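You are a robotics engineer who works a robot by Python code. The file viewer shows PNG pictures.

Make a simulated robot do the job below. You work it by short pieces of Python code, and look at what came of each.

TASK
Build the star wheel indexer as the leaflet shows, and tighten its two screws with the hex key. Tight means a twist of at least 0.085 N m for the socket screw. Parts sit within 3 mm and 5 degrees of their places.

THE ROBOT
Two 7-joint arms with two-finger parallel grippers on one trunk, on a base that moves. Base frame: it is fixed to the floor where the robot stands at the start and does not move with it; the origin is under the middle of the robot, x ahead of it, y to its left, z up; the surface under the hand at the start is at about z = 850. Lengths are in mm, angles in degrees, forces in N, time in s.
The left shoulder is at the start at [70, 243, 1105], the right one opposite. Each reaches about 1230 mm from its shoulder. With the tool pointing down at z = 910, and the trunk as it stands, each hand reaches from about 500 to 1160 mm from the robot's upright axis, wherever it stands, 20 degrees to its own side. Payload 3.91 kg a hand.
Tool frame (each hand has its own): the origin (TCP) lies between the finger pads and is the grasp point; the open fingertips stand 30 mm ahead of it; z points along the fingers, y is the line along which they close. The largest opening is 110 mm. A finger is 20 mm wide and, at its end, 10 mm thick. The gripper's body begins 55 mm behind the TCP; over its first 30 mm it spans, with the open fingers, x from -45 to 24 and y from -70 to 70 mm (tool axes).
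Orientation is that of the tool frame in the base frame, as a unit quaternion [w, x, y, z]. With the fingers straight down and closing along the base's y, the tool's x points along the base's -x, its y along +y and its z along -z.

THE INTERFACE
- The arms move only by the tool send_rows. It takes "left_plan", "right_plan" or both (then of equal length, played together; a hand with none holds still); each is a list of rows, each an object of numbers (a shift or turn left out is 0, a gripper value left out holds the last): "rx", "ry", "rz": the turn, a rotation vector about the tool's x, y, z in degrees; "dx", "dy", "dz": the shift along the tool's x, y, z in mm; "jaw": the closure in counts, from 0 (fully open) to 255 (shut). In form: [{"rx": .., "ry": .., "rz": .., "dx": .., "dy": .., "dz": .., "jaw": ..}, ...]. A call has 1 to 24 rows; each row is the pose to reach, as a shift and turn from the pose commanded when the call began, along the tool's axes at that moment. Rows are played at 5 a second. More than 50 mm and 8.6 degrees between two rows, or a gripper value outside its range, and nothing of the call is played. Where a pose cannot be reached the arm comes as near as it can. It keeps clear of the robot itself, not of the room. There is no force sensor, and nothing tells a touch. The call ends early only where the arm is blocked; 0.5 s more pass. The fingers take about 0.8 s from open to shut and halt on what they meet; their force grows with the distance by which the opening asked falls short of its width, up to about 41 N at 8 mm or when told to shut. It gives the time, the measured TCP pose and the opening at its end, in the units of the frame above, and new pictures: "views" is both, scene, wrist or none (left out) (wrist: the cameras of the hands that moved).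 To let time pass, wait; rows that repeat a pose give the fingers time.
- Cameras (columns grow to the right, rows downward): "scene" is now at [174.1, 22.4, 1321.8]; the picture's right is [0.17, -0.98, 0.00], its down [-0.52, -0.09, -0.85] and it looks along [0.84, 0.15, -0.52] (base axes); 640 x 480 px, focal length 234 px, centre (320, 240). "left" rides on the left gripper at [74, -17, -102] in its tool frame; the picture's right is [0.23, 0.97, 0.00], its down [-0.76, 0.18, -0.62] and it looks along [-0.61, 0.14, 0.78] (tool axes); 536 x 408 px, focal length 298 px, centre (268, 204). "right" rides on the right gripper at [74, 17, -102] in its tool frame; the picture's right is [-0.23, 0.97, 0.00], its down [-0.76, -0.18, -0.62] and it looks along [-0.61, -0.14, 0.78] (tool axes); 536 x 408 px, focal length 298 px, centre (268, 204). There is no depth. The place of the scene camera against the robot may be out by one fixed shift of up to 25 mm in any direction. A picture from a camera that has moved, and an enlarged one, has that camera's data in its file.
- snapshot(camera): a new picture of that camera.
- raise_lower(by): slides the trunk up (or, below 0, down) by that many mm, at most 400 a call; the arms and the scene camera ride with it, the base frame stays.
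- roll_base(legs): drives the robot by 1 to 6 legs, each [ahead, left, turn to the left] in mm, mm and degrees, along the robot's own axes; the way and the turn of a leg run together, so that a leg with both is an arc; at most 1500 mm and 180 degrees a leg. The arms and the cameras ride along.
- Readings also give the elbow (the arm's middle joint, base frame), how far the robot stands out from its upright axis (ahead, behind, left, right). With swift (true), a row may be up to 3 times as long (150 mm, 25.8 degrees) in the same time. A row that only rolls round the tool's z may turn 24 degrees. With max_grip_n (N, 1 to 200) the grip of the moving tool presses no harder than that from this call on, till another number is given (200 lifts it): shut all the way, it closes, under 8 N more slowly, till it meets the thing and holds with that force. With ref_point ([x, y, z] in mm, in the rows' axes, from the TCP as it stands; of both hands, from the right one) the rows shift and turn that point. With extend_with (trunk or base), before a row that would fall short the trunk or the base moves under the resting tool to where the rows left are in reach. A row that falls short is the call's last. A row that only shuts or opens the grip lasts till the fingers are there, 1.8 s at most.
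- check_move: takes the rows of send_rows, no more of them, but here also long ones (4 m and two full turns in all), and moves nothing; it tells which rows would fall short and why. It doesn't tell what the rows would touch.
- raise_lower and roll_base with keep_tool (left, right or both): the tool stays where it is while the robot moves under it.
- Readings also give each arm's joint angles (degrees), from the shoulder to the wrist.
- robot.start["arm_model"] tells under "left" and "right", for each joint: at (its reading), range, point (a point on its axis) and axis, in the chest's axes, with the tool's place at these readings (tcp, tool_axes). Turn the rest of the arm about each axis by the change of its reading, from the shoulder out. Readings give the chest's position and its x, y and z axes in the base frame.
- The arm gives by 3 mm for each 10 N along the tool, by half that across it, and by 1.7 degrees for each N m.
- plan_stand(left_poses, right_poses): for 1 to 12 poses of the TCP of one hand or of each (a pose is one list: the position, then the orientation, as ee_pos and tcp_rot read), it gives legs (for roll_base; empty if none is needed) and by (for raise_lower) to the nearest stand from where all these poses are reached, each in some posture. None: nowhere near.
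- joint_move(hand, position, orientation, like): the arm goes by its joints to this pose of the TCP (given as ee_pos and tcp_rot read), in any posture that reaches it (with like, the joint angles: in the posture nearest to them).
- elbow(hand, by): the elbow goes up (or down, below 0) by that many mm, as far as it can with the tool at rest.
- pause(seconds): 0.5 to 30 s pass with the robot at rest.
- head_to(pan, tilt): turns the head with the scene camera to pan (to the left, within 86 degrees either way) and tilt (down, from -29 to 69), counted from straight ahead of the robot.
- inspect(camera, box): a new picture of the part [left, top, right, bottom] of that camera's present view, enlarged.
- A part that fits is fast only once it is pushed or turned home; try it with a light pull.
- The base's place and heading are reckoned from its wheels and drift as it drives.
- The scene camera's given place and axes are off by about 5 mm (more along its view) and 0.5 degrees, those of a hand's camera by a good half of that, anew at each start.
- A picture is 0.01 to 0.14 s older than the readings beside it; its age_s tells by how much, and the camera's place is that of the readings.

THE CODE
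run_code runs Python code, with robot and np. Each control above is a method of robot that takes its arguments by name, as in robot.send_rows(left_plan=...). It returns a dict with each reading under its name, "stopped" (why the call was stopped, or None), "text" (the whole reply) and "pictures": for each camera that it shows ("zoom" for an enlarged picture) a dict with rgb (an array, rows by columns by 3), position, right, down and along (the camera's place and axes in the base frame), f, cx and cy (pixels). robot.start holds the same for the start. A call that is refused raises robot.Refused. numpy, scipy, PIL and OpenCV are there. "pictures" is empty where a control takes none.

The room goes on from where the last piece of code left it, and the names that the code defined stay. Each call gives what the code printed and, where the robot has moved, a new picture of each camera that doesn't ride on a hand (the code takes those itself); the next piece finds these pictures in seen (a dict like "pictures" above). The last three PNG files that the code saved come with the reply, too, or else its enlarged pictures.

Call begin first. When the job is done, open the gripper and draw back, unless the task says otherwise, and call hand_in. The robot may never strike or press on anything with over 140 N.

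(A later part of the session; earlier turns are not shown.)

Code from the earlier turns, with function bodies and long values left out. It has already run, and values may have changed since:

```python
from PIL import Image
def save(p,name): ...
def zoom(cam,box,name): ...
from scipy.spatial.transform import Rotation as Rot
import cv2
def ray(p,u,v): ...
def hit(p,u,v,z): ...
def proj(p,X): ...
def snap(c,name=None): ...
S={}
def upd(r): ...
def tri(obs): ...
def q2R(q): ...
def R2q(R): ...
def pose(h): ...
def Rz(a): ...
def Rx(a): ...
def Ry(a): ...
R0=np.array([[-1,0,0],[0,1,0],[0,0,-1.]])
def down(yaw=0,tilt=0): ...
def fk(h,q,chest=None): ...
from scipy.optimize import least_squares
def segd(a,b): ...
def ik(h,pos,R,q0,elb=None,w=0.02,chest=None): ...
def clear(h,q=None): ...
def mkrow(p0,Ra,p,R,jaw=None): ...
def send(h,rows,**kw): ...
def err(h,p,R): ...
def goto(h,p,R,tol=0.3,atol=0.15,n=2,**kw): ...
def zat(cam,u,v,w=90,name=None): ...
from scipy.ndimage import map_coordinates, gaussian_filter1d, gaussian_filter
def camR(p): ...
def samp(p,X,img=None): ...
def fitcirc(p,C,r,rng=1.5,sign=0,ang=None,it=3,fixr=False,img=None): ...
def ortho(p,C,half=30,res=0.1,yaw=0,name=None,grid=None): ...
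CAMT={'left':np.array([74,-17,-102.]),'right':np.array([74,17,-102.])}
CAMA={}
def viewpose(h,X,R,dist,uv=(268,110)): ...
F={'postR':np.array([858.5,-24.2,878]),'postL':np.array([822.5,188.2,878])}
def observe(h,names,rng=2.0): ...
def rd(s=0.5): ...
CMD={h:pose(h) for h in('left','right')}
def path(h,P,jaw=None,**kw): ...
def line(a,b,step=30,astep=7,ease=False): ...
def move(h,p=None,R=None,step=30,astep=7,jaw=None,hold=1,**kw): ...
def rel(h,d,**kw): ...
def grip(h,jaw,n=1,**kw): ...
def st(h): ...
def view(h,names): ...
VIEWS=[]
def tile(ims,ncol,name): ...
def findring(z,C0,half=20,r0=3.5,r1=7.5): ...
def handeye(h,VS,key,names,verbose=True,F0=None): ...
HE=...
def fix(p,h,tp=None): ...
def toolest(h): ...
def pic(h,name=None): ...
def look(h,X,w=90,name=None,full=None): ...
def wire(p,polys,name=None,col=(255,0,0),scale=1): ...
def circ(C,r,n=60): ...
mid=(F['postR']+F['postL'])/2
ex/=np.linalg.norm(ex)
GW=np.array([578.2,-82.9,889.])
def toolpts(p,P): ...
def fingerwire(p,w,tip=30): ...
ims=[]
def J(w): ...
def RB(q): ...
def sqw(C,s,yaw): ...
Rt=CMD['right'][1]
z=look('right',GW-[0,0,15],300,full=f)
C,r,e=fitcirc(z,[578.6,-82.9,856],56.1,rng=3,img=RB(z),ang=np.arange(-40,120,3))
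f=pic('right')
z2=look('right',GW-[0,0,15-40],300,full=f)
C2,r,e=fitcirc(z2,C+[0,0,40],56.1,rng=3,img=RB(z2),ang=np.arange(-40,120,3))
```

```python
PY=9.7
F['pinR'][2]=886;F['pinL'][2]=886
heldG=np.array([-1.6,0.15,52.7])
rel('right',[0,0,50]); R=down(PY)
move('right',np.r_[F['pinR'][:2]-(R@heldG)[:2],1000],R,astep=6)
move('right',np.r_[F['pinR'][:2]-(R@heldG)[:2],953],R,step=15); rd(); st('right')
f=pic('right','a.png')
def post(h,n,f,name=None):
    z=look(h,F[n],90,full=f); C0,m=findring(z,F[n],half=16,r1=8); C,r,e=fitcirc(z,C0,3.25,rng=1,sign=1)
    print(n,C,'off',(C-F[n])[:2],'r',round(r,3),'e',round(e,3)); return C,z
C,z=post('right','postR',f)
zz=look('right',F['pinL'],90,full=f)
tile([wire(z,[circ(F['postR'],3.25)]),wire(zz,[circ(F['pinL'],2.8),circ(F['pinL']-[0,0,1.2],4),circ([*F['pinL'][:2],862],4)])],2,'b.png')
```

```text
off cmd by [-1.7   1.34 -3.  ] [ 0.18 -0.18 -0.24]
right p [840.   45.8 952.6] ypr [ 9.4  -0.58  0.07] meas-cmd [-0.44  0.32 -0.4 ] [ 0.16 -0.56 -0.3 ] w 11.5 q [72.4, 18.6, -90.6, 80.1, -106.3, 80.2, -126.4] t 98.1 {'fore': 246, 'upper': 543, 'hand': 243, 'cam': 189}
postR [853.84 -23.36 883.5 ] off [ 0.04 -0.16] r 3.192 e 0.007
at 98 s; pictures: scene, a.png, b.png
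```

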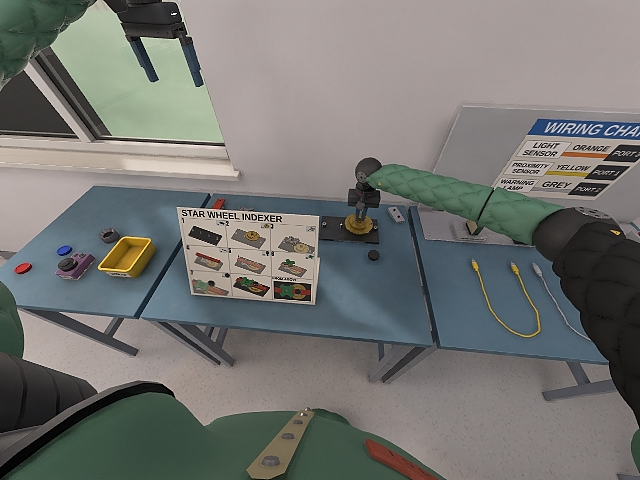

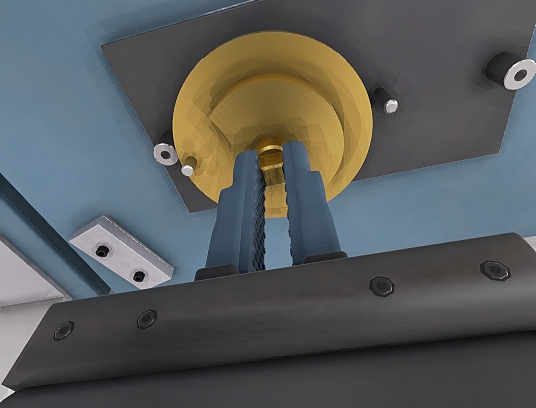

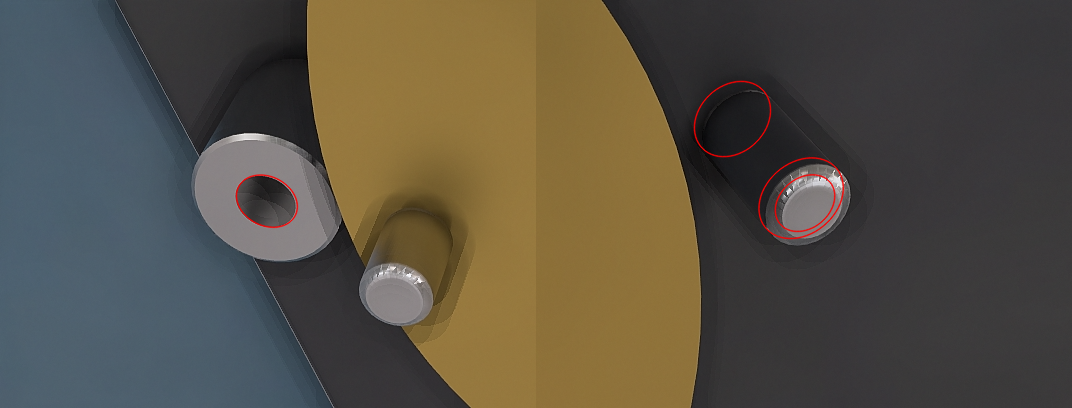

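```python
def retool(p,tp): return fix(p,p['h'],tp)
def register(h,obs,tp,sp=0.7,sr=0.15,so=0.08):
    """obs: list of (X_world, pic, u, v); returns the corrected tool pose"""
    P,R=tp; t,A=HE[h]
    def f(x):
        R2=Rot.from_rotvec(x[3:],degrees=True).as_matrix()@R; Pc=P+x[:3]+R2@t; Rc=R2@A; e=[]
        for X,p,u,v in obs:
            Y=Rc.T@(X-Pc); e+=[(Y[0]-(u-p['cx'])/p['f']*Y[2])/so,(Y[1]-(v-p['cy'])/p['f']*Y[2])/so]
        return np.r_[e,x[:3]/sp,x[3:]/sr]
    s=least_squares(f,np.zeros(6)); x=s.x
    print('  reg',x,'res',s.fun[:-6]*so)
    return P+x[:3],Rot.from_rotvec(x[3:],degrees=True).as_matrix()@R
def regposts(h,f,names=('postR','postL')):
    obs=[]
    for n in names:
        C,z=post(h,n,f); obs.append((F[n],z,*proj(z,C)))
    return register(h,obs,f['tool'])
def goldcentre(f,C0,h='right',ang=np.arange(110,270,3)):
    z=retool(look(h,C0,280,full=f),f['tool']); C=np.array(C0,float)
    for i in range(3):
        C,r,e=fitcirc(z,C,56.0,rng=2,img=RB(z),ang=ang)
        o=z['position']; C=o+(C-o)*56.0/r
    return C,z,e
tp=regposts('right',f); f=retool(f,tp)
C,z,e=goldcentre(f,toolpts(f,heldG)); print(C,e,'tool',tp[1].T@(C-tp[0]),'to pin',F['pinR']-C, Rot.from_matrix(tp[1]@R0.T).as_euler('ZYX',degrees=True))
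wire(z,[circ(C,56)],'a.png');
```

```text
postR [853.84 -23.36 883.5 ] off [ 0.04 -0.16] r 3.193 e 0.012
postL [818.59 184.11 883.5 ] off [0.19 0.11] r 3.183 e 0.009
  reg [-0.02  0.1  -0.17 -0.02 -0.    0.04] res [ 0.  0. -0. -0.]
[841.94  46.44 899.26] 0.05101280307404821 tool [-1.47  0.16 53.19] to pin [  0.06  -0.54 -13.26] [ 9.45 -0.58  0.05]
at 98 s; pictures: a.png
```

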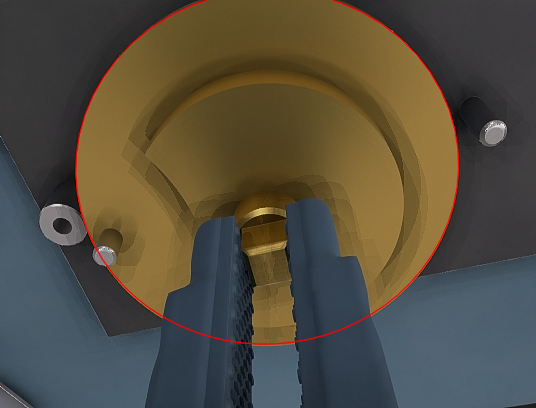

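```python
def shift(h,d=(0,0,0),rv=(0,0,0),about=None,**kw):
    p,R=CMD[h]; Q=Rot.from_rotvec(rv,degrees=True).as_matrix(); c=p if about is None else np.array(about,float)
    return move(h,c+Q@(p-c)+np.array(d,float),Q@R,**kw)
shift('right',[0.06,-0.54,-6],[-0.2,0.95,0.2],about=C,step=4); rd(); st('right')
f=pic('right'); tp=regposts('right',f); f=retool(f,tp)
C,z,e=goldcentre(f,toolpts(f,heldG)); print(C,e,'tool',tp[1].T@(C-tp[0]),'to pin',F['pinR']-C, Rot.from_matrix(tp[1]@R0.T).as_euler('ZYX',degrees=True))
save(f,'a.png')
```

```text
right p [840.8  45.7 945.7] ypr [ 9.98  0.47 -0.07] meas-cmd [-0.6   0.57 -1.32] [ 0.05 -0.5   0.08] w 11.5 q [72.1, 18.2, -90.8, 79.0, -105.7, 80.5, -127.6] t 99.6 {'fore': 248, 'upper': 539, 'hand': 246, 'cam': 192}
postR [853.33 -23.02 883.5 ] off [-0.47  0.18] r 3.185 e 0.012
postL [817.83 184.11 883.5 ] off [-0.57  0.11] r 3.174 e 0.01
  reg [ 0.45 -0.13  0.05 -0.01 -0.02 -0.04] res [ 0.  0. -0.  0.]
[842.3   45.82 893.02] 0.05028492423259934 tool [-1.49  0.15 52.71] to pin [-0.31  0.08 -7.02] [ 9.95  0.45 -0.09]
at 100 s; pictures: scene, a.png
```

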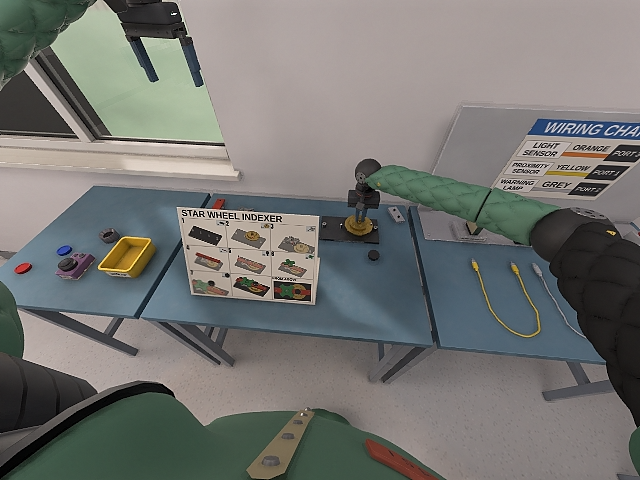

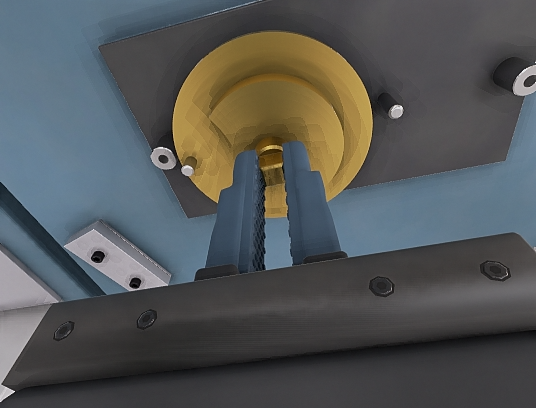

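```python
shift('right',[-0.3,0.08,-8],step=3); st('right')
f=pic('right'); tp=regposts('right',f,('postR',)); f=retool(f,tp)
C,z,e=goldcentre(f,toolpts(f,heldG)); print(C,e,'tool',tp[1].T@(C-tp[0]),'to pin',F['pinR']-C)
if abs((tp[1].T@(C-tp[0]))[2]-52.9)<1.2 and pose('right')[0][2]-CMD['right'][0][2]<1.5:
    shift('right',[0,0,-13],step=4); st('right')
    f=pic('right'); tp=regposts('right',f,('postR',)); f=retool(f,tp)
    C,z,e=goldcentre(f,toolpts(f,heldG)); print(C,e,'tool',tp[1].T@(C-tp[0]),'to pin',F['pinR']-C)
save(f,'a.png')
```

```text
right p [841.6  45.3 938.5] ypr [9.98 0.46 0.04] meas-cmd [ 0.5   0.09 -0.52] [ 0.16 -0.49  0.08] w 11.5 q [71.7, 18.0, -91.0, 78.5, -105.9, 80.0, -127.9] t 100.9 {'fore': 246, 'upper': 537, 'hand': 246, 'cam': 192}
postR [854.48 -23.37 883.5 ] off [ 0.68 -0.17] r 3.198 e 0.012
  reg [-0.45  0.02 -0.27  0.02  0.02 -0.02] res [-0.   -0.01]
[842.09  45.77 885.44] 0.03509144545260057 tool [-1.44  0.22 52.79] to pin [-0.1   0.13  0.56]
right p [841.   45.5 925.5] ypr [ 9.87  0.48 -0.19] meas-cmd [-0.1   0.29 -0.52] [-0.07 -0.51 -0.03] w 11.5 q [71.1, 17.6, -91.4, 77.5, -106.3, 79.4, -128.2] t 102.4 {'fore': 246, 'upper': 533, 'hand': 247, 'cam': 194}
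postR [853.64 -23.67 883.5 ] off [-0.16 -0.47] r 3.199 e 0.011
  reg [ 0.19  0.4  -0.08  0.02 -0.01  0.01] res [0.01 0.  ]
[841.93  46.12 872.85] 0.052065705882576196 tool [-1.19  0.25 52.56] to pin [ 0.07 -0.22 13.15]
at 102 s; pictures: scene, a.png
```

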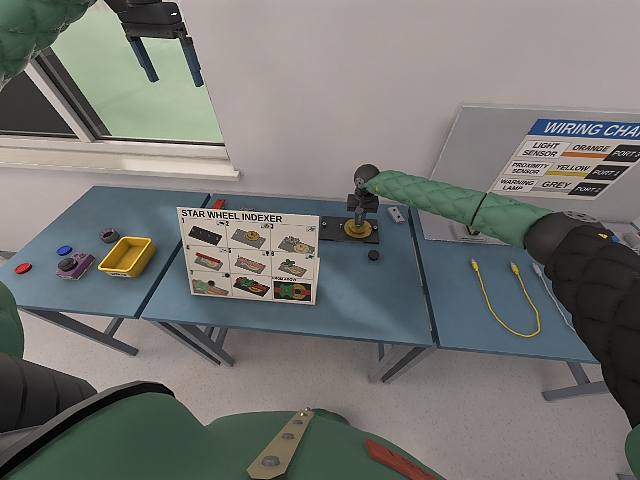

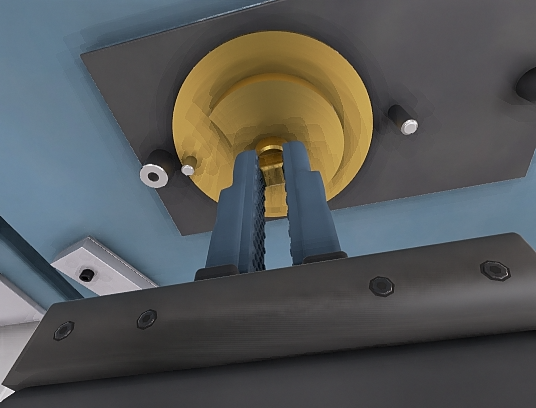

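```python
for i in range(3):
    shift('right',[0,0,-3],step=3); st('right')
    f=pic('right'); tp=regposts('right',f,('postR',)); f=retool(f,tp)
    C,z,e=goldcentre(f,toolpts(f,heldG)); print(C,e,'tool',tp[1].T@(C-tp[0]),'cmd z',CMD['right'][0][2],'tool z',tp[0][2])
```

```text
right p [840.8  46.3 922.8] ypr [ 9.98  0.58 -0.06] meas-cmd [-0.3   1.09 -0.22] [ 0.04 -0.39  0.08] w 11.5 q [71.0, 17.6, -91.4, 77.4, -106.4, 79.1, -128.3] t 102.9 {'fore': 245, 'upper': 533, 'hand': 246, 'cam': 194}
postR [853.35 -22.72 883.5 ] off [-0.45  0.48] r 3.184 e 0.01
  reg [ 0.22 -0.3   0.29 -0.03 -0.01  0.01] res [-0.  0.]
[841.7   46.3  870.43] 0.03688733326791649 tool [-1.24  0.25 52.65] cmd z 923.0203732997379 tool z 923.0896997085069
  off cmd by [-0.4   1.09  2.78] [ 0.05 -0.5   0.08]
right p [840.7  46.3 922.8] ypr [ 9.98  0.47 -0.07] meas-cmd [-0.4   1.09  2.78] [ 0.05 -0.5   0.08] w 11.5 q [70.9, 17.5, -91.4, 77.2, -106.4, 79.1, -128.4] t 103.4 {'fore': 245, 'upper': 531, 'hand': 246, 'cam': 194}
postR [853.39 -22.77 883.5 ] off [-0.41  0.43] r 3.19 e 0.011
  reg [ 0.21 -0.26  0.26 -0.02 -0.01  0.01] res [-0.  0.]
[841.67  46.34 870.35] 0.03001568309322522 tool [-1.23  0.26 52.71] cmd z 920.0203732997379 tool z 923.0623355161847
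  off cmd by [-0.3   1.09  5.78] [ 0.05 -0.5   0.08]
right p [840.8  46.3 922.8] ypr [ 9.98  0.47 -0.07] meas-cmd [-0.3   1.09  5.78] [ 0.05 -0.5   0.08] w 11.5 q [70.9, 17.3, -91.4, 76.8, -106.3, 79.1, -128.6] t 104.0 {'fore': 245, 'upper': 531, 'hand': 246, 'cam': 194}
postR [853.45 -22.77 883.5 ] off [-0.35  0.43] r 3.191 e 0.01
  reg [ 0.16 -0.28  0.24 -0.02 -0.01  0.01] res [-0.  0.]
[841.73  46.33 870.24] 0.05414202228885401 tool [-1.24  0.26 52.8 ] cmd z 917.0203732997379 tool z 923.0422357345421
at 104 s; pictures: scene, 217_zoom.png, 220_zoom.png, 221_zoom.png
```

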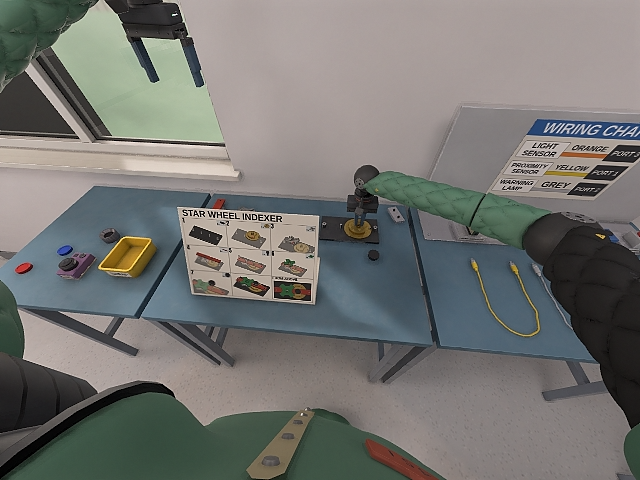

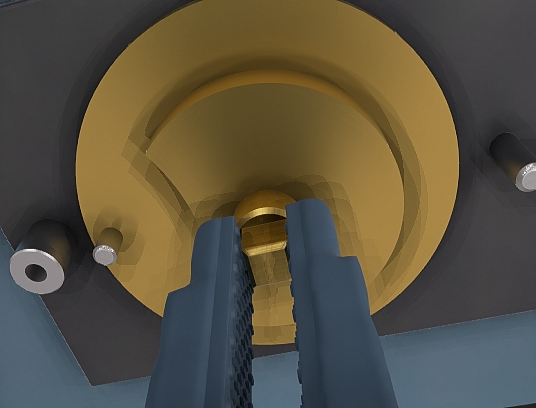

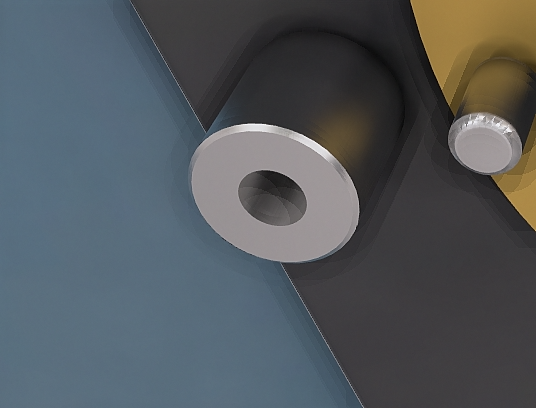

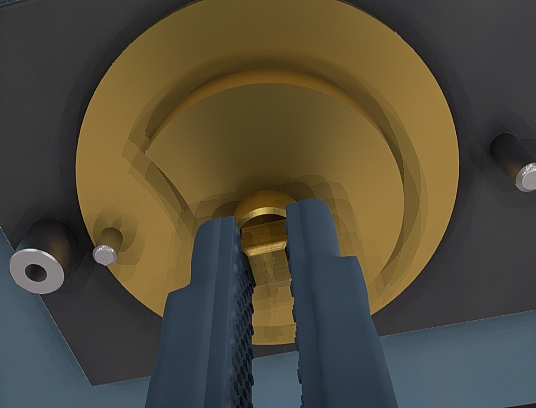

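```python
shift('right',[0,0,5.5],step=3); grip('right',J(34)); shift('right',[0,0,70],step=15); grip('right',0); st('right')
f=pic('right'); tp=regposts('right',f); f=retool(f,tp)
C,z,e=goldcentre(f,[*F['pinR'][:2],870.3],ang=np.arange(0,360,3)); print(C,e)
zz=retool(look('right',C+ex*49.5+[0,0,11],90,full=f),tp)
Cp,r,e=fitcirc(zz,C+ex*49.5+[0,0,11],2.8,rng=0.6); print(Cp,r,e,np.degrees(np.arctan2(*(Cp-C)[1::-1])))
tile([wire(z,[circ(C,56)]),wire(zz,[circ(Cp,r)])],2,'a.png')
```

```text
right p [842.4  45.6 991.8] ypr [9.98 0.32 0.26] meas-cmd [ 1.3   0.39 -0.72] [ 0.4  -0.59  0.08] w 110.1 q [74.6, 19.0, -89.7, 81.2, -103.7, 82.8, -126.9] t 108.2 {'fore': 260, 'upper': 551, 'hand': 248, 'cam': 193}
postR [854.17 -22.47 883.5 ] off [0.37 0.73] r 3.177 e 0.009
postL [818.96 184.44 883.5 ] off [0.56 0.44] r 3.18 e 0.008
  reg [-0.49 -0.51  0.34 -0.05  0.04  0.02] res [-0.01  0.    0.   -0.  ]
[841.82  46.1  869.95] 0.04177694275057675
[850.58  -2.67 880.95] 2.738324736462572 0.029410040397207737 -79.81989297319672
at 108 s; pictures: scene, a.png
```

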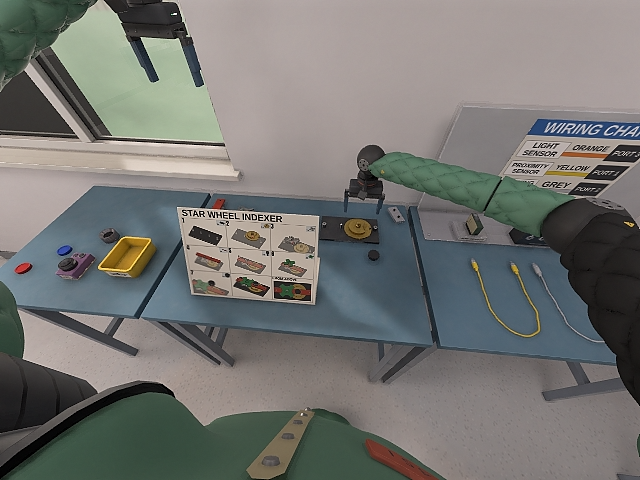

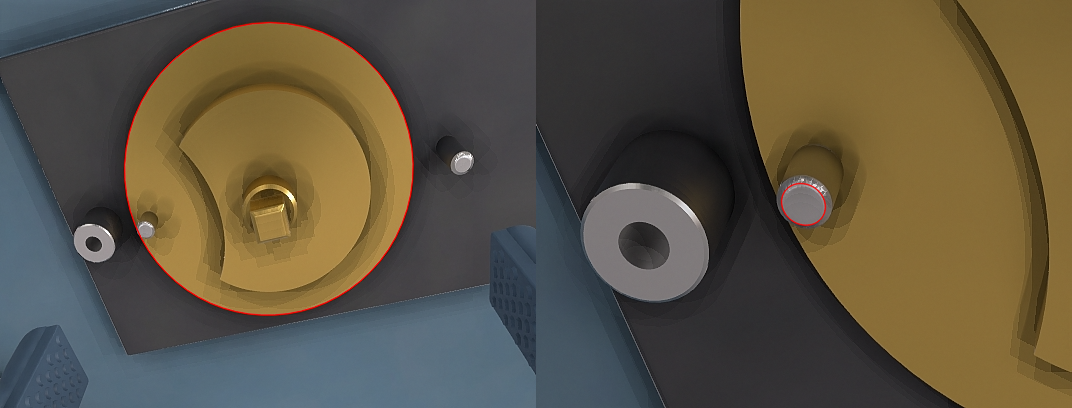

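```python
F['gold']=np.array([841.9,46.0,870.])
move('right',[720,-230,1100],down(10)); st('right')
CMD['left']=pose('left')
move('left',[800,250,1250],down(10)); st('left'); print(S['left_elbow'])
r=upd(robot.elbow(hand='left',by=200)); print(r['text']); st('left')
```

```text
off cmd by [-3.3 -1.3 -3.4] [ 0.34  0.03 -0.24]
right p [ 716.7 -231.3 1096.6] ypr [ 9.76 -0.03  0.34] meas-cmd [-3.3 -1.3 -3.4] [ 0.34  0.03 -0.24] w 110.1 q [77.7, 52.0, -86.5, 111.9, -99.7, 86.6, -129.9] t 111.8 {'fore': 436, 'upper': 721, 'hand': 397, 'cam': 409}
left p [ 800.2  251.3 1249.1] ypr [9.76 0.09 0.24] meas-cmd [ 0.2  1.3 -0.9] [ 0.22  0.13 -0.24] w 110.0 q [81.1, 47.4, -72.9, 101.4, 85.6, -101.4, 62.4] t 115.6 {'fore': 253, 'upper': 256, 'hand': 239, 'cam': 272}
[459.0, 616.2, 1352.5]
t: 117.7
left_ee_pos: [799.9, 251.0, 1249.5]
left_tcp_rot: [0.0, -0.085, 0.996, 0.003]
left_width: 110.0
left_joint angles: [114.2, 45.3, -117.4, 101.4, 104.4, -77.6, 60.3]
left_elbow: [444.5, 607.1, 1546.2]
right_ee_pos: [717.0, -232.3, 1095.7]
right_tcp_rot: [0.0, -0.085, 0.996, 0.004]
right_width: 110.1
right_joint angles: [78.3, 52.1, -86.9, 112.3, -99.4, 86.5, -129.6]
right_elbow: [423.1, -646.4, 1324.1]
trunk travel left (down, up): [-843.0, 97.0]
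robot x, y, heading: [0.5, -2.8, -0.1]
stands out: [861.0, 270.0, 700.0, 730.0]
chest position: [13.7, -1.9, 1395.3]
chest axes: [[1.0, 0.0001, -0.0098], [-0.0001, 1.0, 0.0007], [0.0098, -0.0007, 1.0]]
head pan, tilt: [15.0, 50.0]
left p [ 799.9  251.  1249.5] ypr [ 9.76 -0.03  0.34] meas-cmd [-0.1  1.  -0.5] [ 0.34  0.03 -0.24] w 110.0 q [114.2, 45.3, -117.4, 101.4, 104.4, -77.6, 60.3] t 117.7 {'fore': 379, 'upper': 438, 'hand': 239, 'cam': 272}
at 118 s; pictures: scene
```

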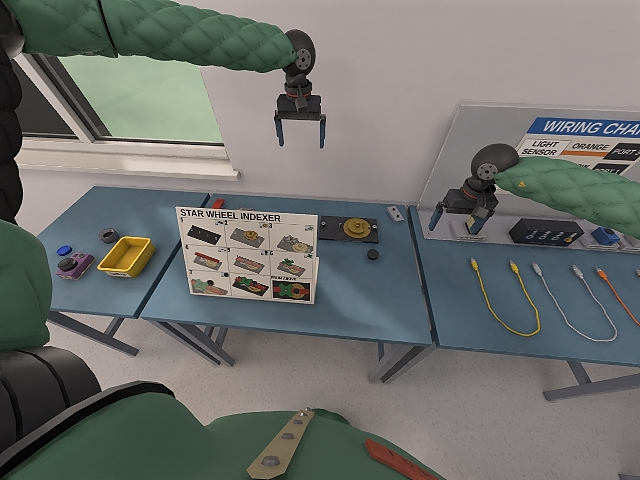

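```python
def safe(h,p,R=None,seg=90,lim=85,**kw):
    """long move in pieces; stops if the arm's centre line gets near the leaflet"""
    R=CMD[h][1] if R is None else R
    P=line(CMD[h],(np.array(p,float),R),seg,40)
    for a,b in P:
        q,e,pts=ik(h,a,b,np.array(S[h+'_joint angles'])); c=clear(h,q)
        if min(c['fore'],c['upper'],c['hand'])<lim or c['cam']<50: print('too near',a,c,q); return False
        r=move(h,a,b,hold=0 if a is not P[-1][0] else 2,**kw)
        if r['stopped']: return False
    return True
LV=[]
def lview(h,names,VS):
    f=pic(h); obs=[]
    for n in names:
        u,v=proj(f,F[n])
        if not(15<u<521 and 12<v<235): continue
        z=look(h,F[n],100,full=f); C0,m=findring(z,F[n],half=18,r1=8); C,r,e=fitcirc(z,C0,3.2,rng=1,sign=1)
        print('  ',n,(C-F[n])[:2],round(r,3),round(e,3),round(m,2))
        if e<0.04 and m>0.6:
            uv=proj(z,C); obs.append((n,(uv[0]-z['cx'])/z['f'],(uv[1]-z['cy'])/z['f']))
    VS.append(dict(h=h,cmd=CMD[h],tcp=pose(h),cam=(np.array(f['raw']['position']),camR(f['raw'])),obs=obs,full=f)); return f
for yaw,X,d,uv in [(10,mid,330,(268,110)),(10,mid,250,(268,110)),(10,F['postL'],180,(268,110))]:
    R=down(yaw); P=viewpose('left',X,R,d,uv); print(yaw,P)
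    if not safe('left',P,R): break
    st('left'); f=lview('left',['postR','postL'],LV)
save(f,'a.png')
```

```text
10 [ 797.77   62.76 1089.64]
  off cmd by [-2.91 -0.07  1.41] [ 0.22  0.13 -0.24]
left p [ 797.2   63.9 1089. ] ypr [9.76 0.21 0.25] meas-cmd [-0.57  1.14 -0.64] [ 0.21  0.25 -0.24] w 110.0 q [102.3, 27.7, -118.5, 97.3, 98.2, -66.5, 75.0] t 122.7 {'fore': 249, 'upper': 365, 'hand': 198, 'cam': 170}
   postR [-2.82 -1.63] 3.186 0.011 0.92
   postL [-2.2   0.61] 3.174 0.017 0.92
10 [ 824.01   74.21 1014.94]
left p [ 823.9   74.7 1014. ] ypr [9.87 0.21 0.25] meas-cmd [-0.11  0.49 -0.94] [ 0.21  0.25 -0.13] w 110.0 q [96.8, 26.0, -120.4, 91.2, 95.8, -62.7, 72.0] t 124.2 {'fore': 210, 'upper': 325, 'hand': 217, 'cam': 159}
   postR [-1.48 -1.64] 3.217 0.013 0.91
   postL [-1.65  1.64] 3.196 0.013 0.9
10 [829.28 187.83 949.58]
left p [828.1 188.6 950.6] ypr [9.87 0.21 0.25] meas-cmd [-1.18  0.77  1.02] [ 0.21  0.25 -0.13] w 110.0 q [92.9, 33.3, -123.4, 89.5, 92.6, -58.2, 64.6] t 127.6 {'fore': 184, 'upper': 298, 'hand': 210, 'cam': 136}
   postL [-1.81 -0.03] 3.262 0.018 0.81
at 128 s; pictures: scene, a.png
```

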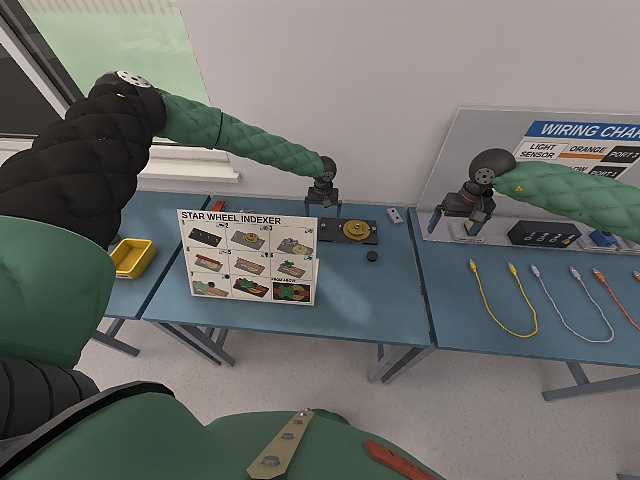

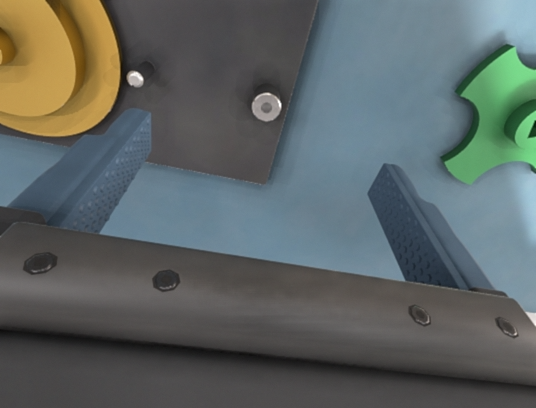

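```python
for yaw,tilt,X,d,uv in [(55,0,F['postL'],200,(268,110)),(100,0,F['postL'],190,(268,110)),(100,0,mid,330,(268,130)),(55,0,mid,300,(268,100)),(10,12,F['postL'],200,(268,110)),(-35,0,F['postL'],190,(268,110)),(-35,0,mid,300,(268,100)),(-80,0,mid,330,(268,130)),(-80,0,F['postL'],190,(268,110)),(-125,0,F['postL'],200,(268,110)),(-170,0,F['postL'],200,(268,120)),(-80,-15,F['postL'],220,(268,120))]:
    R=down(yaw,tilt); P=viewpose('left',X,R,d,uv); print(yaw,P)
    if not safe('left',P,R): break
    f=lview('left',['postR','postL'],LV)
st('left')
for key in('cmd','cam','tcp'): s=handeye('left',LV,key,['postR','postL'])
save(f,'a.png')
```

```text
55 [820.77 187.74 968.25]
   postL [-2.52 -2.53] 3.24 0.007 0.84
100 [816.   191.6  958.91]
  off cmd by [-2.4   2.3  -0.61] [ 0.4   0.12 -0.02]
   postL [-1.7  -2.35] 3.235 0.011 0.84
100 [ 861.17   24.67 1081.7 ]
   postR [-0.65 -4.16] 3.166 0.011 0.69
   postL [-0.15 -1.91] 3.118 0.022 0.88
55 [ 828.56   58.72 1064.75]
   postL [-2.54 -1.81] 3.163 0.018 0.86
10 [839.97 188.01 965.48]
  off cmd by [-3.47  0.53 -0.61] [ 0.04  0.11 -0.01]
  off cmd by [-3.27  0.49 -1.08] [0.26 0.   0.12]
   postL [-3.44 -0.65] 3.233 0.017 0.75
-35 [825.47 180.33 958.91]
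  off cmd by [-0.52  2.63 -1.4 ] [ 0.07 -0.03  0.03]
   postL [-1.11  1.48] 3.257 0.006 0.86
-35 [ 814.42   87.94 1064.75]
  off cmd by [-2.02  2.16 -1.35] [0.32 0.26 0.09]
   postR [-3.36  1.73] 3.17 0.018 0.9
   postL [-2.67  4.54] 3.218 0.012 0.89
-80 [ 811.03  136.13 1081.7 ]
   postR [0.4 2.7] 3.126 0.019 0.85
   postL [0.97 4.25] 3.166 0.015 0.91
-80 [820.8  176.4  958.91]
  off cmd by [-2.8   2.   -1.21] [ 0.4   0.12 -0.02]
   postL [-0.18  2.58] 3.245 0.004 0.88
-125 [816.03 180.26 968.25]
   postL [2.37 0.92] 3.234 0.004 0.91
-170 [819.35 185.28 965.96]
   postL [ 3.49 -0.09] 3.242 0.005 0.9
-80 [809.55 217.46 978.72]
   postL [0.45 3.54] 3.192 0.01 0.92
left p [808.6 219.3 978.6] ypr [-79.94 -14.85  -0.  ] meas-cmd [-0.95  1.84 -0.12] [0.15 0.03 0.06] w 110.0 q [88.9, 45.0, -113.3, 95.7, 95.0, -52.9, -32.9] t 172.6 {'fore': 167, 'upper': 272, 'hand': 195, 'cam': 195}
cmd [ 70.87 -18.01 -98.42  -0.12   0.08  -0.01 854.96 -25.42 884.91 820.13 182.08 883.11] rms 0.45 
   sd [0.42 0.38 1.28 0.09 0.09 0.12 0.32 0.37 1.41 0.15 0.15 1.18]
cam [ 72.11 -17.97 -98.28  -0.4    0.41  -0.32 853.84 -23.27 884.87 817.56 183.99 884.41] rms 0.6 
   sd [0.56 0.51 1.71 0.11 0.11 0.17 0.43 0.5  1.89 0.2  0.2  1.57]
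tcp [  71.11  -17.61 -100.05   -0.35    0.07   -0.29  854.15  -22.91  886.43  818.47  183.81  885.71] rms 0.63 
   sd [0.59 0.54 1.81 0.12 0.12 0.18 0.45 0.53 2.   0.21 0.21 1.66]
at 173 s; pictures: scene, a.png
```

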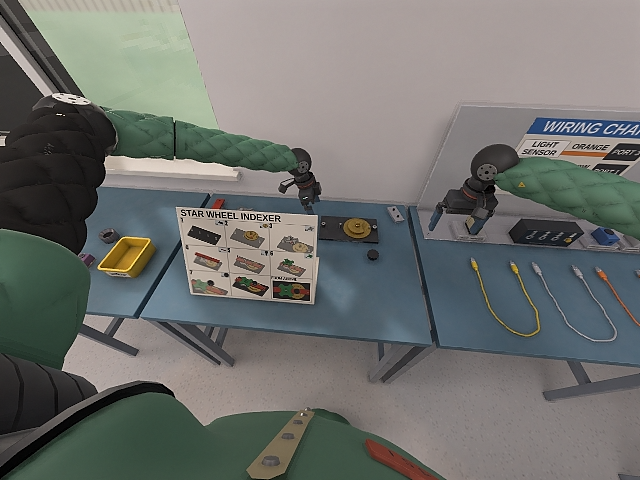

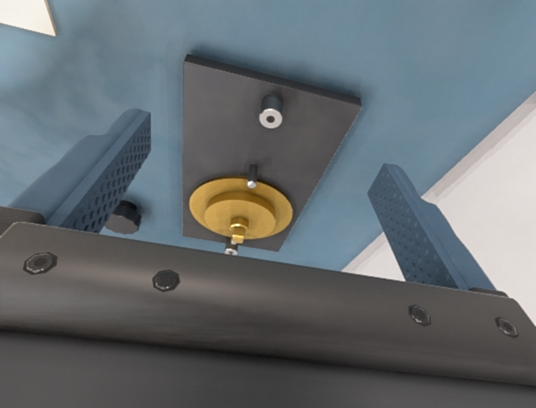

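```python
HE['left']=(s.x[:3].copy(),CAMA['left']@Rot.from_rotvec(s.x[3:6],degrees=True).as_matrix())
move('left',[820,215,1010],down(-80))
FZ={}
ims=[]
for h in('left','right'):
    f=pic(h)
    for sg in(-1,1):
        z=look(h,toolpts(f,[5,sg*57,25]),90,full=f); FZ[h,sg]=z; ims.append(wire(z,fingerwire(z,110)))
tile(ims,2,'a.png')
```

```text
at 174 s; pictures: scene, a.png
```

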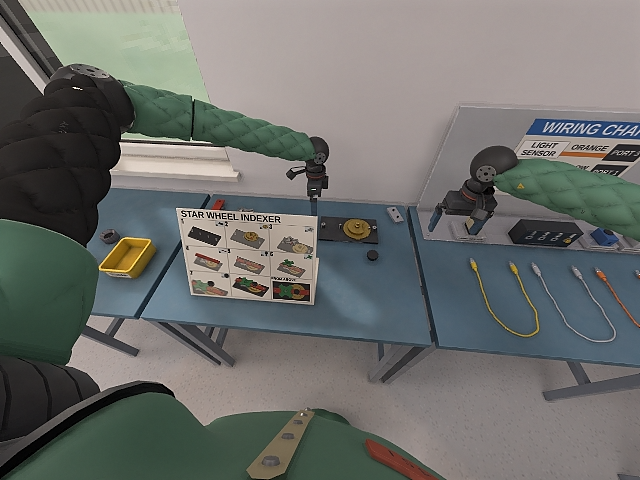

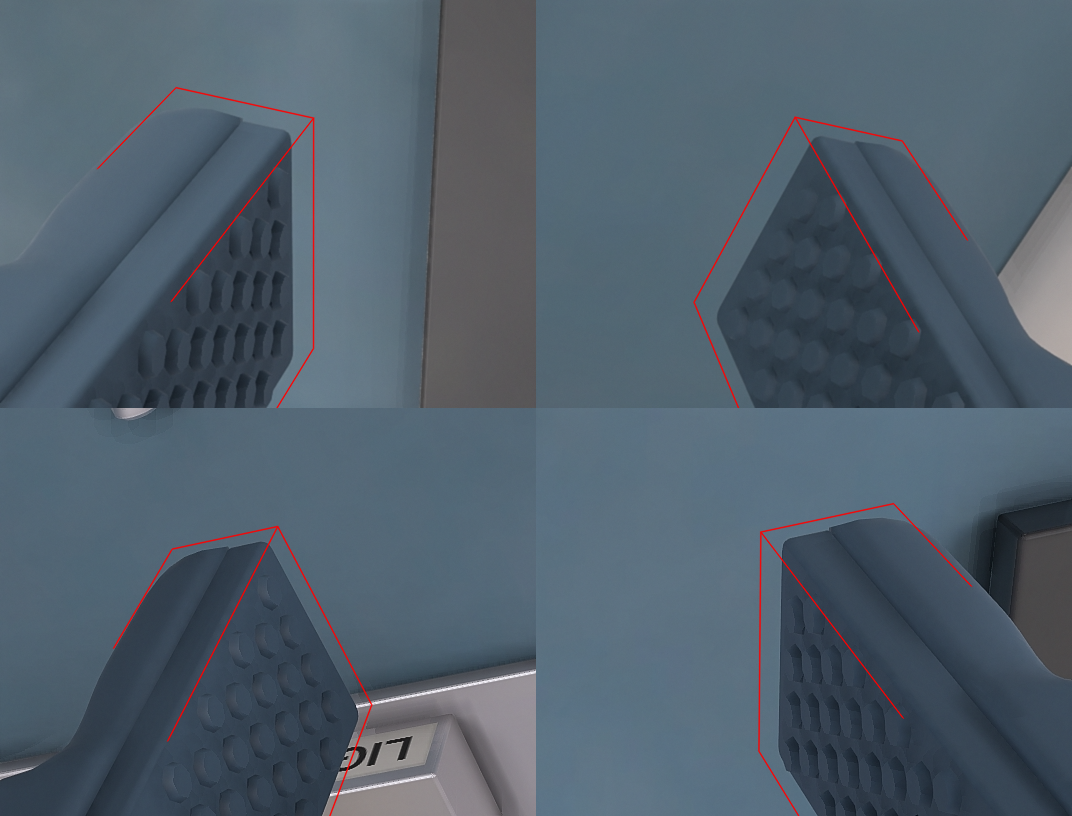

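```python
notch={('left',-1):(241,119),('left',1):(319,142),('right',-1):(229,139),('right',1):(294,120)}
ALLV=VIEWS+LV
NOM={}
for h in('left','right'):
    rels=np.array([np.r_[v['tcp'][1].T@(v['cam'][0]-v['tcp'][0]),Rot.from_matrix(CAMA[h].T@v['tcp'][1].T@v['cam'][1]).as_rotvec(degrees=True)] for v in ALLV if v['h']==h])
    print(h,rels.mean(0),rels.std(0)); NOM[h]=(0.5*(rels.mean(0)[:3]+CAMT[h]),CAMA[h]@Rot.from_rotvec(rels.mean(0)[3:],degrees=True).as_matrix())
def fuse(h,tcp,cam,w=0.35):
    Rc=cam[1]@NOM[h][1].T; Pc=cam[0]-tcp[1]@NOM[h][0]
    R=Rot.from_rotvec(w*Rot.from_matrix(Rc@tcp[1].T).as_rotvec()).as_matrix()@tcp[1]
    return tcp[0]*(1-w)+Pc*w,R
def fj(x,w):
    he={h:(x[6*i:6*i+3],NOM[h][1]@Rot.from_rotvec(x[6*i+3:6*i+6],degrees=True).as_matrix()) for i,h in enumerate(('left','right'))}
    PF={'postR':x[12:15],'postL':np.r_[x[15:17],x[14]]}; e=[]
    for v in ALLV:
        P,R=fuse(v['h'],v['tcp'],v['cam'],w); t,A=he[v['h']]; E=[]
        for n,a,b in v['obs']:
            X=(R@A).T@(PF[n]-P-R@t); E.append(np.array([X[0]-a*X[2],X[1]-b*X[2]]))
        if len(E)==1: e+=list(E[0]/0.55)
        if len(E)==2: e+=list((E[0]+E[1])/2/0.55)+list((E[0]-E[1])/0.45)
    for (h,sg),(u,v) in notch.items():
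        z=FZ[h,sg]; t,A=he[h]; X=A.T@(np.array([x[17],sg*x[18],x[19]])-t)
        e+=[(X[0]-(u-z['cx'])/z['f']*X[2])/0.15,(X[1]-(v-z['cy'])/z['f']*X[2])/0.15]
    for i,h in enumerate(('left','right')): e+=list((x[6*i:6*i+3]-CAMT[h])/2.5)+list(x[6*i+3:6*i+6]/0.3)
    e+=[(x[19]-29.5)/1.0,(x[17]-9)/1.0]
    return np.array(e)
for w in (0,0.35):
    s=least_squares(fj,np.r_[CAMT['left'],0,0,0,CAMT['right'],0,0,0,F['postR'],F['postL'][:2],9,60,29],args=(w,))
    print(w,s.x,np.std(s.fun),'\n',np.sqrt(np.diag(np.linalg.inv(s.jac.T@s.jac))))
```

```text
left [  73.8   -17.35 -102.86   -0.06   -0.18   -0.03] [0.85 0.74 0.82 0.09 0.05 0.07]
right [  73.52   16.68 -102.18   -0.07    0.04    0.07] [0.77 0.8  0.95 0.11 0.06 0.08]
0 [  70.61  -17.82  -99.22   -0.15    0.27   -0.1    76.51   14.87 -101.76   -0.11    0.2     0.17  853.72  -23.16  884.34  818.46  183.96    9.41
   59.9    29.22] 0.9026211284043216 
 [0.36 0.35 0.86 0.09 0.09 0.07 0.39 0.34 0.86 0.09 0.09 0.07 0.17 0.19 0.83 0.13 0.14 0.45 0.41 0.82]
0.35 [  70.87  -17.9   -99.49   -0.16    0.28   -0.1    76.85   14.91 -102.13   -0.13    0.2     0.17  853.59  -23.48  884.35  818.29  183.97    9.56
   60.03   29.17] 0.8007786805306127 
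 [0.36 0.35 0.86 0.09 0.09 0.07 0.39 0.34 0.86 0.09 0.09 0.07 0.17 0.19 0.83 0.13 0.14 0.45 0.41 0.82]
at 174 s; pictures: none, as the robot has not moved
```

```python
x=s.x
for i,h in enumerate(('left','right')): HE[h]=(x[6*i:6*i+3].copy(),NOM[h][1]@Rot.from_rotvec(x[6*i+3:6*i+6],degrees=True).as_matrix())
F['postR']=x[12:15].copy(); F['postL']=np.r_[x[15:17],x[14]]
mid=(F['postR']+F['postL'])/2; ex=(F['postR']-F['postL']); ex/=np.linalg.norm(ex); PY=np.degrees(np.arctan2(ex[1],ex[0]))+90
F['pinR']=mid+35.08*ex+[0,0,2.8]; F['pinL']=mid-35.08*ex+[0,0,2.8]; print(PY,F)
def pic(h,name=None):
    p=snap(h,name); return fix(p,h,fuse(h,pose(h),(np.array(p['position']),camR(p))))
DI=np.array([765,345,865.]); STW=np.array([800,548,865.])
R=down(-80); P=viewpose('left',DI,R,220,(268,110)); print(P,safe('left',P,R)); st('left')
fd1=pic('left'); zd1=look('left',DI,240,'a.png',fd1)
R=down(-80); P=viewpose('left',STW,R,220,(268,110)); print(P,safe('left',P,R)); st('left')
fs1=pic('left','c.png'); zs1=look('left',STW,180,'b.png',fs1)
```

```text
9.65771072249764 {'postR': array([853.59, -23.48, 884.35]), 'postL': array([818.29, 183.97, 884.35]), 'pinR': array([841.83,  45.66, 887.15]), 'pinL': array([830.06, 114.83, 887.15]), 'gold': array([841.9,  46. , 870. ])}
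  off cmd by [-1.21  2.65 -1.63] [ 0.25 -0.06 -0.18]
[763.11 347.25 968.43] True
left p [761.9 349.9 966.8] ypr [-80.18   0.24   0.1 ] meas-cmd [-1.21  2.65 -1.63] [ 0.25 -0.06 -0.18] w 110.0 q [94.1, 51.9, -121.7, 99.9, 86.7, -61.4, -31.7] t 177.1 {'fore': 153, 'upper': 322, 'hand': 172, 'cam': 171}
  off cmd by [-2.74  1.62  2.37] [ 0.25 -0.06 -0.18]
[798.11 550.25 968.43] True
left p [797.  551.3 970.5] ypr [-80.18   0.24   0.1 ] meas-cmd [-1.11  1.05  2.07] [ 0.25 -0.06 -0.18] w 110.0 q [91.0, 60.5, -118.2, 85.5, 92.2, -62.4, -55.6] t 182.2 {'fore': 170, 'upper': 356, 'hand': 241, 'cam': 241}
at 182 s; pictures: scene, a.png, c.png, b.png
```

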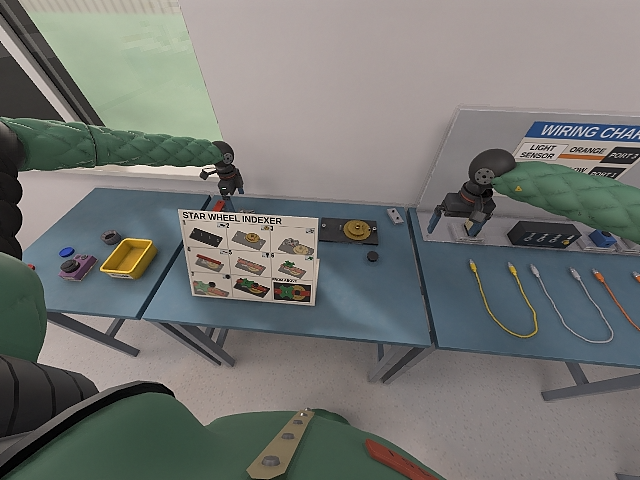

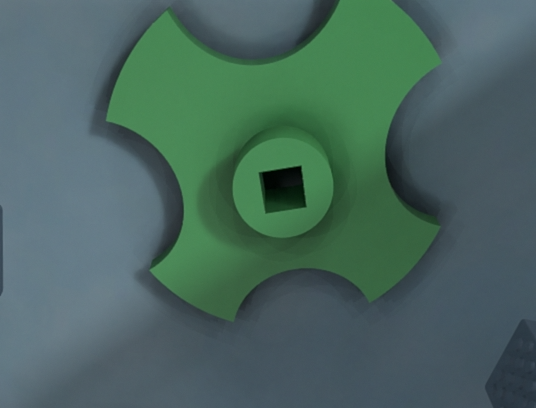

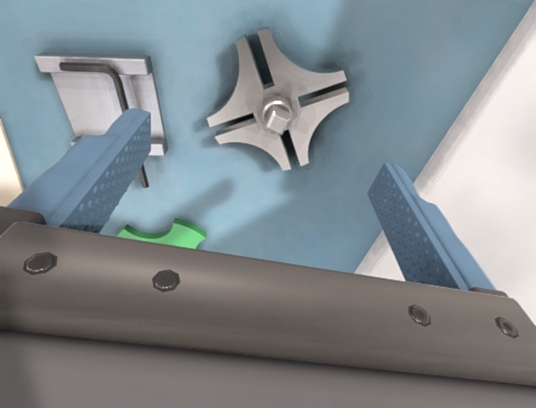

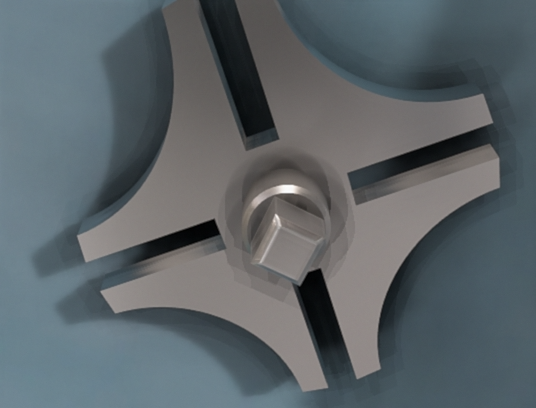

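```python
R=down(10); P=viewpose('left',STW,R,220,(268,110)); print(P,safe('left',P,R)); rd(); st('left')
fs2=pic('left','c.png'); zs2=look('left',STW,190,'a.png',fs2)
```

```text
off cmd by [-2.97  1.21  1.87] [0.27 0.19 0.08]
[797.75 546.11 968.43] True
left p [795.6 547.6 969.3] ypr [9.76 0.   0.  ] meas-cmd [-2.15  1.49  0.87] [ 0.    0.   -0.24] w 110.0 q [91.2, 60.4, -118.3, 85.8, 92.6, -62.5, 34.4] t 188.0 {'fore': 170, 'upper': 355, 'hand': 240, 'cam': 166}
at 188 s; pictures: scene, c.png, a.png
```

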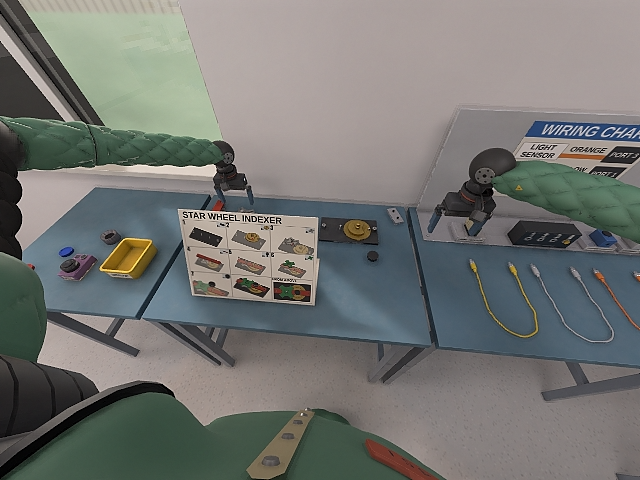

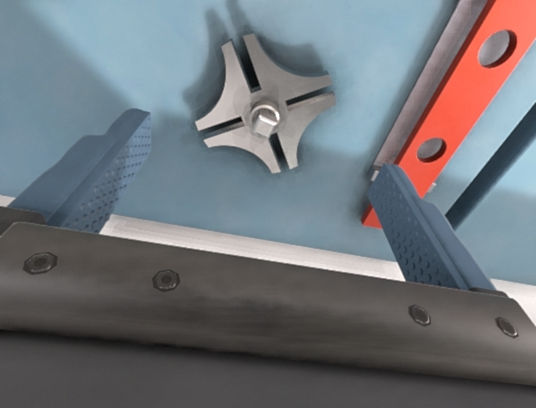

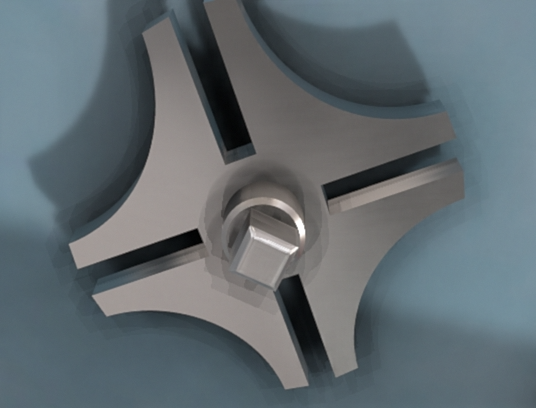

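```python
for a,b in [((484,94),(358,368)),((500,186),(286,389)),((381,369),(106,316)),((304,390),(69,243)),((77,235),None),((287,251),(262,260))]:
    if b: print(tri([(zs1,*a),(zs2,*b)]))
tile([ortho(q,[802,547,869],58,0.2,grid=10) for q in(zs1,zs2)],2,'a.png')
```

```text
(array([833.39, 589.25, 866.05]), array([0.01, 0.01]))
(array([847.74, 573.46, 865.88]), array([0.06, 0.06]))
(array([845.37, 519.51, 865.97]), array([0.03, 0.03]))
(array([829.57, 505.09, 865.05]), array([0.02, 0.02]))
(array([804.39, 548.29, 888.71]), array([0.27, 0.27]))
at 188 s; pictures: a.png
```

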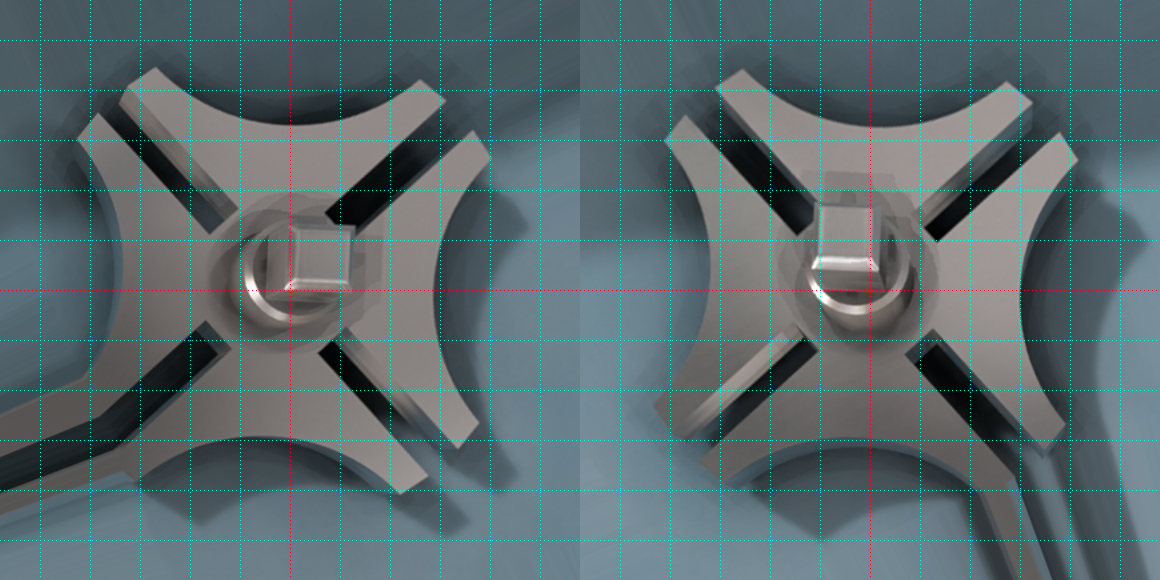

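```python
def arc(c,r,a0,a1,n,z=0,out=1):
    t=np.radians(np.linspace(a0,a1,n)); D=np.c_[np.cos(t),np.sin(t),0*t]
    return np.array([c[0],c[1],z])+r*D,D*out
def seg(a,b,n,z=0):
    a=np.array([*a,z],float); b=np.array([*b,z],float); d=(b-a)/np.linalg.norm(b-a)
    return a+(b-a)*np.linspace(0,1,n)[:,None],np.tile([d[1],-d[0],0],(n,1))
def cat(L): return np.concatenate([l[0] for l in L]),np.concatenate([l[1] for l in L])
def rot4(L): return cat([(P@Rz(k*90).T,N@Rz(k*90).T) for k in range(4) for P,N in L])
def mR(x): return Rot.from_rotvec([x[4],x[5],0],degrees=True).as_matrix()@Rz(x[3])
def fitmodel(pics,model,x0,free=(0,1,3),rng=2.0,it=4,imgf=None,sign=0,far=False,prior=None,mask=None):
    """x = x,y,z,yaw,tiltx,tilty; model=(points, in-plane outward normals)"""
    if isinstance(pics,dict): pics=[pics]
    x=np.zeros(6); x[:len(x0)]=x0; free=list(free); xi=x.copy()
    for k in range(it):
        O=[]
        for p in pics:
            R=mR(x); P=model[0]@R.T+x[:3]; N=model[1]@R.T
            uv=proj(p,P); H,W=p['rgb'].shape[:2]; ok=(uv[:,0]>6)&(uv[:,0]<W-6)&(uv[:,1]>6)&(uv[:,1]<H-6)
            if far: ok&=np.sum(N*(P-p['position']),1)>0
            if mask is not None: ok&=mask(p,P)
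            if not ok.any(): continue
            rs=np.arange(-rng,rng,0.03); I=samp(p,P[ok][:,None]+rs[None,:,None]*N[ok][:,None],None if imgf is None else imgf(p))
            G=gaussian_filter1d(I,4,axis=1,order=1)
            g=(np.linalg.norm(G,axis=2) if sign==0 else sign*G.sum(2)) if G.ndim==3 else (np.abs(G) if sign==0 else sign*G)
            E=P[ok]+rs[g.argmax(1)][:,None]*N[ok]
            O.append((np.where(ok)[0],np.tile(p['position'],(len(E),1)),E-p['position']))
        idx,o,d=[np.concatenate([a[i] for a in O]) for i in range(3)]
        def f(y):
            xx=x.copy(); xx[free]=y; R=mR(xx); oo=(o-xx[:3])@R; dd=d@R
            X=oo+dd*((model[0][idx,2]-oo[:,2])/dd[:,2])[:,None]
            e=np.sum((X-model[0][idx])*model[1][idx],1)
            return e if prior is None else np.r_[e,(y-xi[free])*np.array(prior)]
        s=least_squares(f,x[free],loss='cauchy',f_scale=0.15 if k<it-1 else 0.08); x[free]=s.x; rng=max(0.5,rng*0.55)
    e=s.fun[:len(idx)]
    return x,dict(n=len(idx),med=round(float(np.median(np.abs(e))),3),bias=round(float(np.median(e)),3),inl=round(float(np.mean(np.abs(e)<0.15)),2))
def dots(p,model,x,name=None,im=None,col=(255,0,0)):
    xx=np.zeros(6); xx[:len(x)]=x
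    im=np.ascontiguousarray(np.asarray(p['rgb']).astype('uint8')).copy() if im is None else im
    for u,v in proj(p,model[0]@mR(xx).T+xx[:3])-0.5:
        if abs(u)<2000 and abs(v)<2000: cv2.circle(im,(int(round(u*16)),int(round(v*16))),14,col,-1,cv2.LINE_AA,4)
    if name: Image.fromarray(im).save(name)
    return im
def starmodel(rc=38.6,hw=3.8):
    L=[arc((70,0),rc,180-38,180+38,25,out=-1)]
    for P,N in (seg((20,hw),(46,hw),10),seg((46,-hw),(20,-hw),10)): L.append((P@Rz(45).T,N@Rz(45).T))
    return rot4(L)
for rc in (38.2,38.6,39):
  for q in (zs1,zs2):
    print(rc,*fitmodel(q,starmodel(rc),[804.4,548.3,865.8,-3],free=(0,1,3),far=False))
x,_=fitmodel([zs1,zs2],starmodel(),[804.4,548.3,865.8,-3],free=(0,1,2,3)); print(x,_)
tile([dots(q,starmodel(),x) for q in(zs1,zs2)],2,'a.png')
```

```text
38.2 [804.45 548.31 865.8   -3.02   0.     0.  ] {'n': 177, 'med': 0.176, 'bias': -0.176, 'inl': 0.46}
38.2 [804.78 548.69 865.8   -2.73   0.     0.  ] {'n': 180, 'med': 0.233, 'bias': -0.23, 'inl': 0.34}
38.6 [804.41 548.44 865.8   -2.7    0.     0.  ] {'n': 177, 'med': 0.156, 'bias': -0.001, 'inl': 0.48}
38.6 [804.65 548.45 865.8   -2.66   0.     0.  ] {'n': 180, 'med': 0.111, 'bias': -0.008, 'inl': 0.66}
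39 [804.24 548.28 865.8   -2.68   0.     0.  ] {'n': 177, 'med': 0.299, 'bias': 0.152, 'inl': 0.28}
39 [804.95 548.47 865.8   -2.69   0.     0.  ] {'n': 180, 'med': 0.274, 'bias': 0.22, 'inl': 0.24}
[804.46 548.39 866.38  -2.69   0.     0.  ] {'n': 357, 'med': 0.098, 'bias': -0.044, 'inl': 0.62}
at 188 s; pictures: a.png
```

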